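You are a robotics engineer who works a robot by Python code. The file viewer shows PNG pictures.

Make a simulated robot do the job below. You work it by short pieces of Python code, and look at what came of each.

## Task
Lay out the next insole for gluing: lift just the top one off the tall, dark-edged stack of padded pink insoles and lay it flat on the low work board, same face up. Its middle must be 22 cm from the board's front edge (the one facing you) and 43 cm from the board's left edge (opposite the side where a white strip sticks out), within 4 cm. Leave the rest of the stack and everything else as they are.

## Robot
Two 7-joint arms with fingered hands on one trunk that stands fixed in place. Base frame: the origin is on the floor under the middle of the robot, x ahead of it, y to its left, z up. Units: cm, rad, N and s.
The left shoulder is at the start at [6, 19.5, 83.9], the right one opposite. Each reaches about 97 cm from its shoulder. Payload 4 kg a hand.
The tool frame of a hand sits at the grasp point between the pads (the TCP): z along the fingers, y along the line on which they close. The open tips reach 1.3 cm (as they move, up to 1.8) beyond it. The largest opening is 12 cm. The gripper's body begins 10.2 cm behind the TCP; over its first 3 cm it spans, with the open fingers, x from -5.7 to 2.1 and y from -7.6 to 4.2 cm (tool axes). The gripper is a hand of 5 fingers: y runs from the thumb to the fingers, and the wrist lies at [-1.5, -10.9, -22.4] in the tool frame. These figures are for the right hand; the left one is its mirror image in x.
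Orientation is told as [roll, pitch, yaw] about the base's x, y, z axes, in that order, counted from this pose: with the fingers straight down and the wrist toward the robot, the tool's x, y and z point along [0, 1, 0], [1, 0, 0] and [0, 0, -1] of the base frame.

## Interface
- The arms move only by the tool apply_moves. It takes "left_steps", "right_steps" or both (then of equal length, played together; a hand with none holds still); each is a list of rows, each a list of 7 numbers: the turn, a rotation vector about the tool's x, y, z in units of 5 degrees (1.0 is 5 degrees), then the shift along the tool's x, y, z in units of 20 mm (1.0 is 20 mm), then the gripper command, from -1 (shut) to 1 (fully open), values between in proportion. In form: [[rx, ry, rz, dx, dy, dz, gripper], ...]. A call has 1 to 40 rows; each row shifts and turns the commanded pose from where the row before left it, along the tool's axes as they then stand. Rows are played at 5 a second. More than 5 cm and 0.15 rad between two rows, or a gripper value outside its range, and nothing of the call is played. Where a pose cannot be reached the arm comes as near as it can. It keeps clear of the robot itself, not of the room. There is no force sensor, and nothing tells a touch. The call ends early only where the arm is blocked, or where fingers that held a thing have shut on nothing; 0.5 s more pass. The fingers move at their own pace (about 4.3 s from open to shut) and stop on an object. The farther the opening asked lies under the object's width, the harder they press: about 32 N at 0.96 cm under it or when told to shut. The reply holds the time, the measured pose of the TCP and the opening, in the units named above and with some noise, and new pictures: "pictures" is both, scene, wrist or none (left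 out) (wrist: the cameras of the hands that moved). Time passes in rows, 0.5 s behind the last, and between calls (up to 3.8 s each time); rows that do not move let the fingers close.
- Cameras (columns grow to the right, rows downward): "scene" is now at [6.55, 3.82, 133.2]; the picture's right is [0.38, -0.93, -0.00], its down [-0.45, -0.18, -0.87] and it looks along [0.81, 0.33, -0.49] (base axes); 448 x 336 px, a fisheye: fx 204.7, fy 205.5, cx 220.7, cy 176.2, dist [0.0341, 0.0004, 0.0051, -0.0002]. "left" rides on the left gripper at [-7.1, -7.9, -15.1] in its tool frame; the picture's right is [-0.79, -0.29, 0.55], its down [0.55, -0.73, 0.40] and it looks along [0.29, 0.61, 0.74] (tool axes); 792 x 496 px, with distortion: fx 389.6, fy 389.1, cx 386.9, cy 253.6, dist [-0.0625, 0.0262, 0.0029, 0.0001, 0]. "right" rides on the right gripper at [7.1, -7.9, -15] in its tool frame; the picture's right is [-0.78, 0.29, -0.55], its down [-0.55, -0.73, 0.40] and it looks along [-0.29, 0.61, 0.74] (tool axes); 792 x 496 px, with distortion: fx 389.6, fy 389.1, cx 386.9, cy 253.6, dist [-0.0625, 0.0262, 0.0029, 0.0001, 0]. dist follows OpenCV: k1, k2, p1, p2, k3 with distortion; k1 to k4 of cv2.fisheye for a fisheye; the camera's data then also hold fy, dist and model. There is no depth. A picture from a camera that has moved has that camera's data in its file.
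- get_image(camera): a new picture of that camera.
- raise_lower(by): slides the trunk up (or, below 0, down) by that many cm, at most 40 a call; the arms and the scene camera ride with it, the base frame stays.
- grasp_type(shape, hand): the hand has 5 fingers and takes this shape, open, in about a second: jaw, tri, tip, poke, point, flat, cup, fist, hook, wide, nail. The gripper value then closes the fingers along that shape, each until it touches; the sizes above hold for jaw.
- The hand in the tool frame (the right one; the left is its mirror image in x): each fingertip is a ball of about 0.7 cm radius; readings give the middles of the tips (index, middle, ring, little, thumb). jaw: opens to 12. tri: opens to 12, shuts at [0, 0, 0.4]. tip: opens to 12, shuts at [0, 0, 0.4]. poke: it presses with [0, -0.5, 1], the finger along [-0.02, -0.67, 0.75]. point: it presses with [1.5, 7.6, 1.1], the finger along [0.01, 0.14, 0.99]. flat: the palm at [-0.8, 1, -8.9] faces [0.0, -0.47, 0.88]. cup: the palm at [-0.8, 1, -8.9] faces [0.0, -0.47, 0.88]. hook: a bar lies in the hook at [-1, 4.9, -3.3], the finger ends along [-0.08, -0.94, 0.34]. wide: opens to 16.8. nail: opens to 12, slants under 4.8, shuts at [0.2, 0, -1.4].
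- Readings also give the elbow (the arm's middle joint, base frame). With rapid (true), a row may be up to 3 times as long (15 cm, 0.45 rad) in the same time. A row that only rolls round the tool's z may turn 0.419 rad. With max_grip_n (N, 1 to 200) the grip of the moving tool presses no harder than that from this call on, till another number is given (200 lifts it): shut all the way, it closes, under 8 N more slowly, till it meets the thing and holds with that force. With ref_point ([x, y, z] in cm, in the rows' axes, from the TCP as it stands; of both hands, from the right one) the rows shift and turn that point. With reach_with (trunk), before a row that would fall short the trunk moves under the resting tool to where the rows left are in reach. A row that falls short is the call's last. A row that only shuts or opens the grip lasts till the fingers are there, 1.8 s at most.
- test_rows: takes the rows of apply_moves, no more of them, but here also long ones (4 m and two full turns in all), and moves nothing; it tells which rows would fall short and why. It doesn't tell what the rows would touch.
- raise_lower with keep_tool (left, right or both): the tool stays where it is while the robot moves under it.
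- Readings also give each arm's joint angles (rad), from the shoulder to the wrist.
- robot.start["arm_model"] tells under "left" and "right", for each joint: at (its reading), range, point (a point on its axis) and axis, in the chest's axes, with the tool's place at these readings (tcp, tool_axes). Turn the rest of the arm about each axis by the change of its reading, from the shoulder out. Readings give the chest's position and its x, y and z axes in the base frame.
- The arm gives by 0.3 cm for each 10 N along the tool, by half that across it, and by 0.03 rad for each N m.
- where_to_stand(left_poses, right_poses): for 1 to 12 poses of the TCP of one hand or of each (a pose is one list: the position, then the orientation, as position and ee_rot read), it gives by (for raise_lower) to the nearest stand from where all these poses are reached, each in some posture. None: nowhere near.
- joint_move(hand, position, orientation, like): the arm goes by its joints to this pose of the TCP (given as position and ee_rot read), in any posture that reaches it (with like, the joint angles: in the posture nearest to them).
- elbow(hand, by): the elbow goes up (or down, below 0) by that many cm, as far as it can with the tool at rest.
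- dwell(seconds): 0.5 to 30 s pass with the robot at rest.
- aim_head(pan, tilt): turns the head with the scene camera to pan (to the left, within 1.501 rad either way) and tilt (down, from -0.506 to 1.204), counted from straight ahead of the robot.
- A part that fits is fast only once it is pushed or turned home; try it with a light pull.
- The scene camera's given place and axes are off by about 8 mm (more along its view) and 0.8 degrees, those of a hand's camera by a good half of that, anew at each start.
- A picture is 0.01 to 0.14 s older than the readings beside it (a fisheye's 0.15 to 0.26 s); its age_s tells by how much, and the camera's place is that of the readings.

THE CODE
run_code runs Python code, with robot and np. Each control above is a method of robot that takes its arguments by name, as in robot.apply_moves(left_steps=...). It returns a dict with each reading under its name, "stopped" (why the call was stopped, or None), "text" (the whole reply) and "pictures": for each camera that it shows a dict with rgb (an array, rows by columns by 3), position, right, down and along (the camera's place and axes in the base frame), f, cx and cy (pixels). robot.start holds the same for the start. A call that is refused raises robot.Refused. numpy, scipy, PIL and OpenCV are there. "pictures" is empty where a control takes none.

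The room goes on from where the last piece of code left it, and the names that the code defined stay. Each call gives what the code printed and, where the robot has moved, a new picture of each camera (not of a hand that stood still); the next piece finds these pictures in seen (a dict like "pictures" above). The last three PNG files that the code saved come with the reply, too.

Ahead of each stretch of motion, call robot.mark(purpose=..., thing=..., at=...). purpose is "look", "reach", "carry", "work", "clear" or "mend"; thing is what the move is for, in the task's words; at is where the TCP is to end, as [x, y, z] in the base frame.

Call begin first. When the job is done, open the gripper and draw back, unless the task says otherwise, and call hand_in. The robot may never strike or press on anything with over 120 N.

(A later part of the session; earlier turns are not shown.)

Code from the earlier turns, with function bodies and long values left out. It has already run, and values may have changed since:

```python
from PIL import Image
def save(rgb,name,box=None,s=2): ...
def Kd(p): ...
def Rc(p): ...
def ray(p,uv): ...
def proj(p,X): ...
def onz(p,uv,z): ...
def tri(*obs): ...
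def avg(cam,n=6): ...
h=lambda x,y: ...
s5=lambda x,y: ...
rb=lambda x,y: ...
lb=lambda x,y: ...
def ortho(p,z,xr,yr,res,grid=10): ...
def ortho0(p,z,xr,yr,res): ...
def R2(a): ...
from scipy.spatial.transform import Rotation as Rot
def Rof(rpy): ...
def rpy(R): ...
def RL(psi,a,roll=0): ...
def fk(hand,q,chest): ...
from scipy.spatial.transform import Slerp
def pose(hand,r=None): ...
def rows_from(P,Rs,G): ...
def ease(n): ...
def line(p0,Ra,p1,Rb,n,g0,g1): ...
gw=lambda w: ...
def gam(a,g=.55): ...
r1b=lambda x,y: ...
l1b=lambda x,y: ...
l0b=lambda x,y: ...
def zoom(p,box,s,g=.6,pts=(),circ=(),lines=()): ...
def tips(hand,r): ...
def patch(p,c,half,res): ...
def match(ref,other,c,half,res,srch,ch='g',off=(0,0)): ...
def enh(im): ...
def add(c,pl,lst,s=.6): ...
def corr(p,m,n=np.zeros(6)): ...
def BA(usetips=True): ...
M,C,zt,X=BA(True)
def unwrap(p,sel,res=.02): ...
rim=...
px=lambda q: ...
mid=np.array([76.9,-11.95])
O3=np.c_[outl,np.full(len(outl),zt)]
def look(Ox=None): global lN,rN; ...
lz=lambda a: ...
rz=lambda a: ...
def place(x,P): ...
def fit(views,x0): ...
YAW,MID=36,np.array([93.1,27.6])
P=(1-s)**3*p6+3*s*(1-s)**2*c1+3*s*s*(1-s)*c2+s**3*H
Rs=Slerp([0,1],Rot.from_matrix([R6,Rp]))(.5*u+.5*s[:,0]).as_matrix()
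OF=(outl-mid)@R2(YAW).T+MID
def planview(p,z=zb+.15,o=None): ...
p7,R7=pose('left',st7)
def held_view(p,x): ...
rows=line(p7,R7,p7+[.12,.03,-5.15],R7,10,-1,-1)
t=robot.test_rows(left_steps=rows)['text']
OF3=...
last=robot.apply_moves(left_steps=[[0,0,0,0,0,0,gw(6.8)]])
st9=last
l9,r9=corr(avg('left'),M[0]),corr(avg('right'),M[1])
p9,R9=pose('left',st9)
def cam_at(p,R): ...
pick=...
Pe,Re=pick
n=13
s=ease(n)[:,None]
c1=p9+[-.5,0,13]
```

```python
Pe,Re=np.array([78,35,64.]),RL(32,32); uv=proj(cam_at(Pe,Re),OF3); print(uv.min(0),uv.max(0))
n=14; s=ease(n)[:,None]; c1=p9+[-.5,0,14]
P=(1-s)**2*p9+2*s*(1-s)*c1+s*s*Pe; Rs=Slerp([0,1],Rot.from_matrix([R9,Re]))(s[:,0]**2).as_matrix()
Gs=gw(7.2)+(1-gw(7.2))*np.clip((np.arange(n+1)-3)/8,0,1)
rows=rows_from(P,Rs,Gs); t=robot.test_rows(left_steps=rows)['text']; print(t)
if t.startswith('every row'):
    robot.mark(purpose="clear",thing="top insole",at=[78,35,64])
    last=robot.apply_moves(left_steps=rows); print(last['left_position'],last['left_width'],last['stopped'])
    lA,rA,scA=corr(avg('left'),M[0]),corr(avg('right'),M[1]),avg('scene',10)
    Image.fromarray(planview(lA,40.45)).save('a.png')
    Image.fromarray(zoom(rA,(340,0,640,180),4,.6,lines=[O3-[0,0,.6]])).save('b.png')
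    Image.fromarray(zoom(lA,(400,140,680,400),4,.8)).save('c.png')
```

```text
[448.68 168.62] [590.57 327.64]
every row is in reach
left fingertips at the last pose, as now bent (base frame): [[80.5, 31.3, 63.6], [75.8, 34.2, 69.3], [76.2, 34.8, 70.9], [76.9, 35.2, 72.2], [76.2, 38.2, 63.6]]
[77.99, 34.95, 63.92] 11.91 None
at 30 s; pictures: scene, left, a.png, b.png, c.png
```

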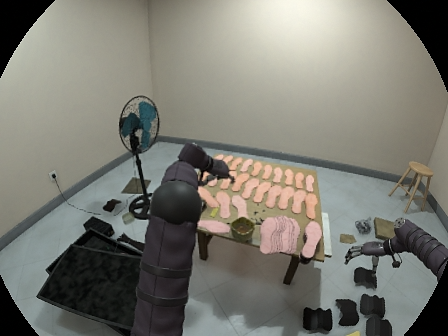

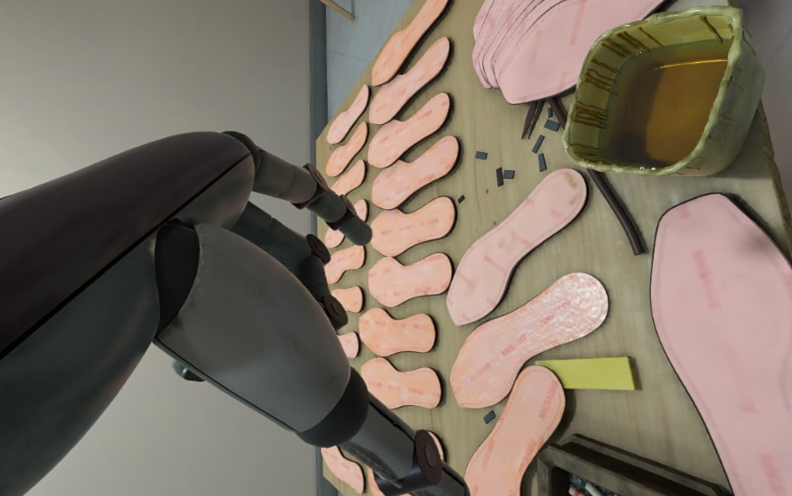

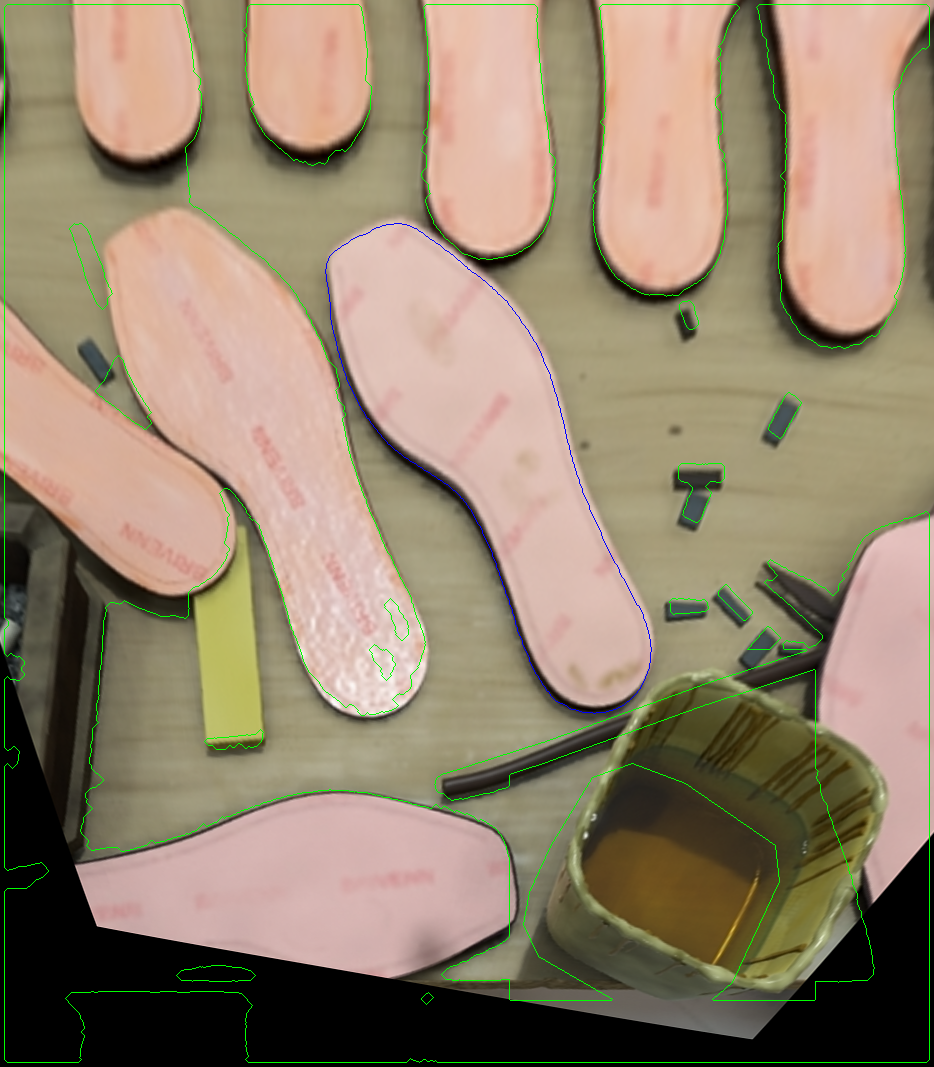

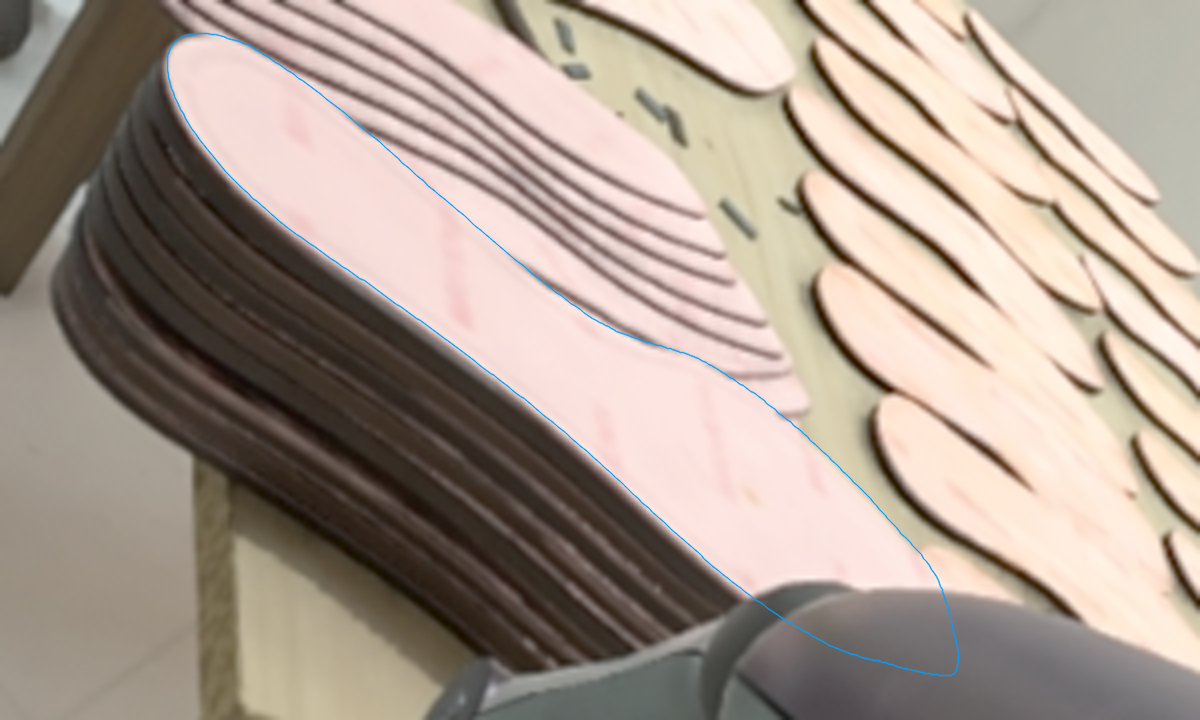

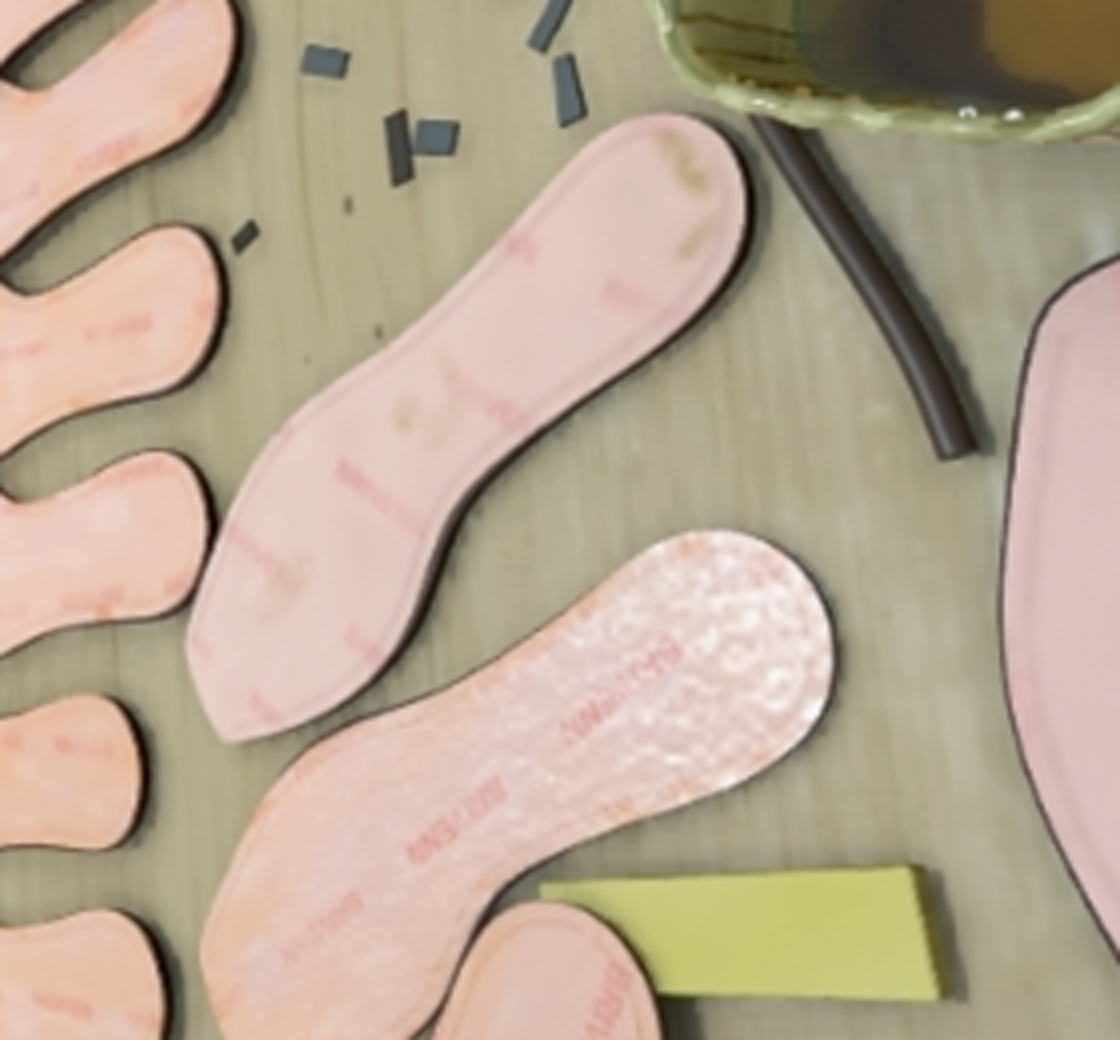

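```python
lc=lambda a:(np.array(a,float)+.5)/4-.5+[400,140]
q=onz(lA,lc([(405,415),(692,242),(684,166)]),40.6)[:,:2]; src=X[:3,:2]
print('marks vs plan',q-((src-mid)@R2(YAW).T+MID))
midF=MID+(q-((src-mid)@R2(YAW).T+MID)).mean(0); print('middle',midF,'from front',round(midF[0]-69.9,1),'from left',round(70.0-midF[1],1))
Image.fromarray(zoom(lA,(540,0,792,200),4,.8,lines=[np.r_[rim,rim[:1]]])).save('a.png')
save(scA['rgb'],'b.png',(150,140,350,280),5)
```

```text
marks vs plan [[ 0.31 -0.06]
 [ 0.28  0.  ]
 [ 0.3  -0.25]]
middle [93.4  27.49] from front 23.5 from left 42.5
at 30 s; pictures: a.png, b.png
```

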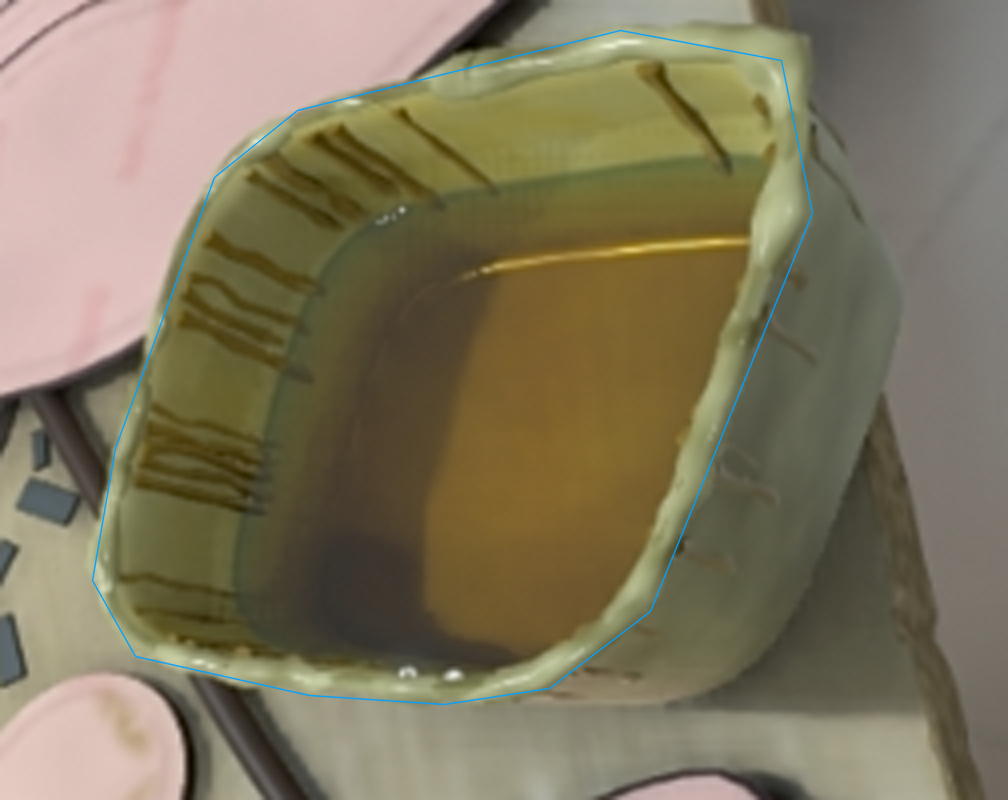

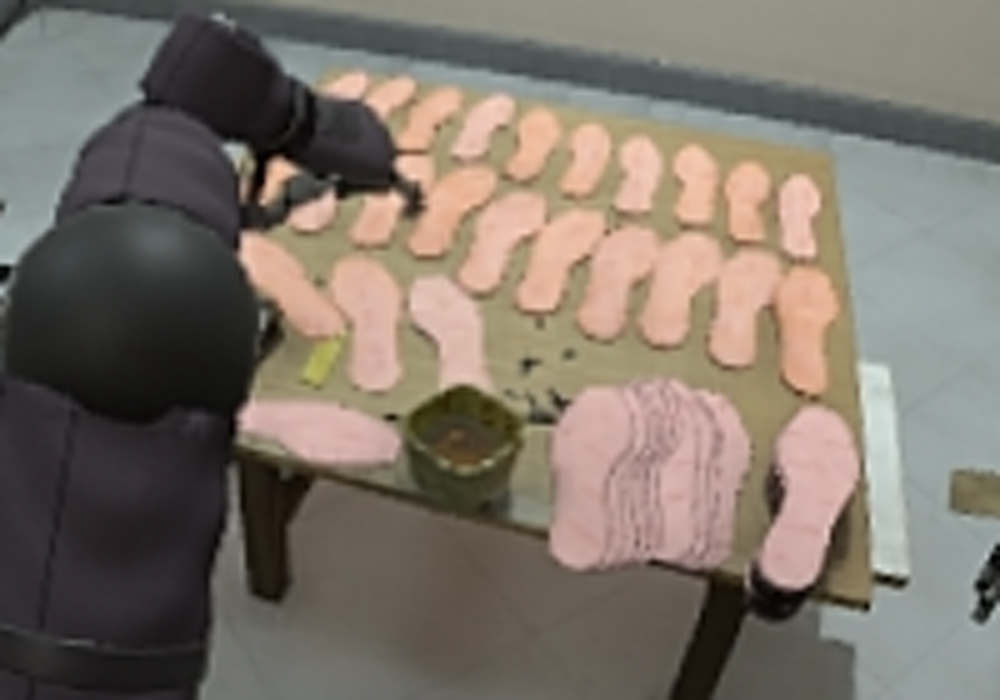

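Request:
hand_in()

```text
Handed in.
```

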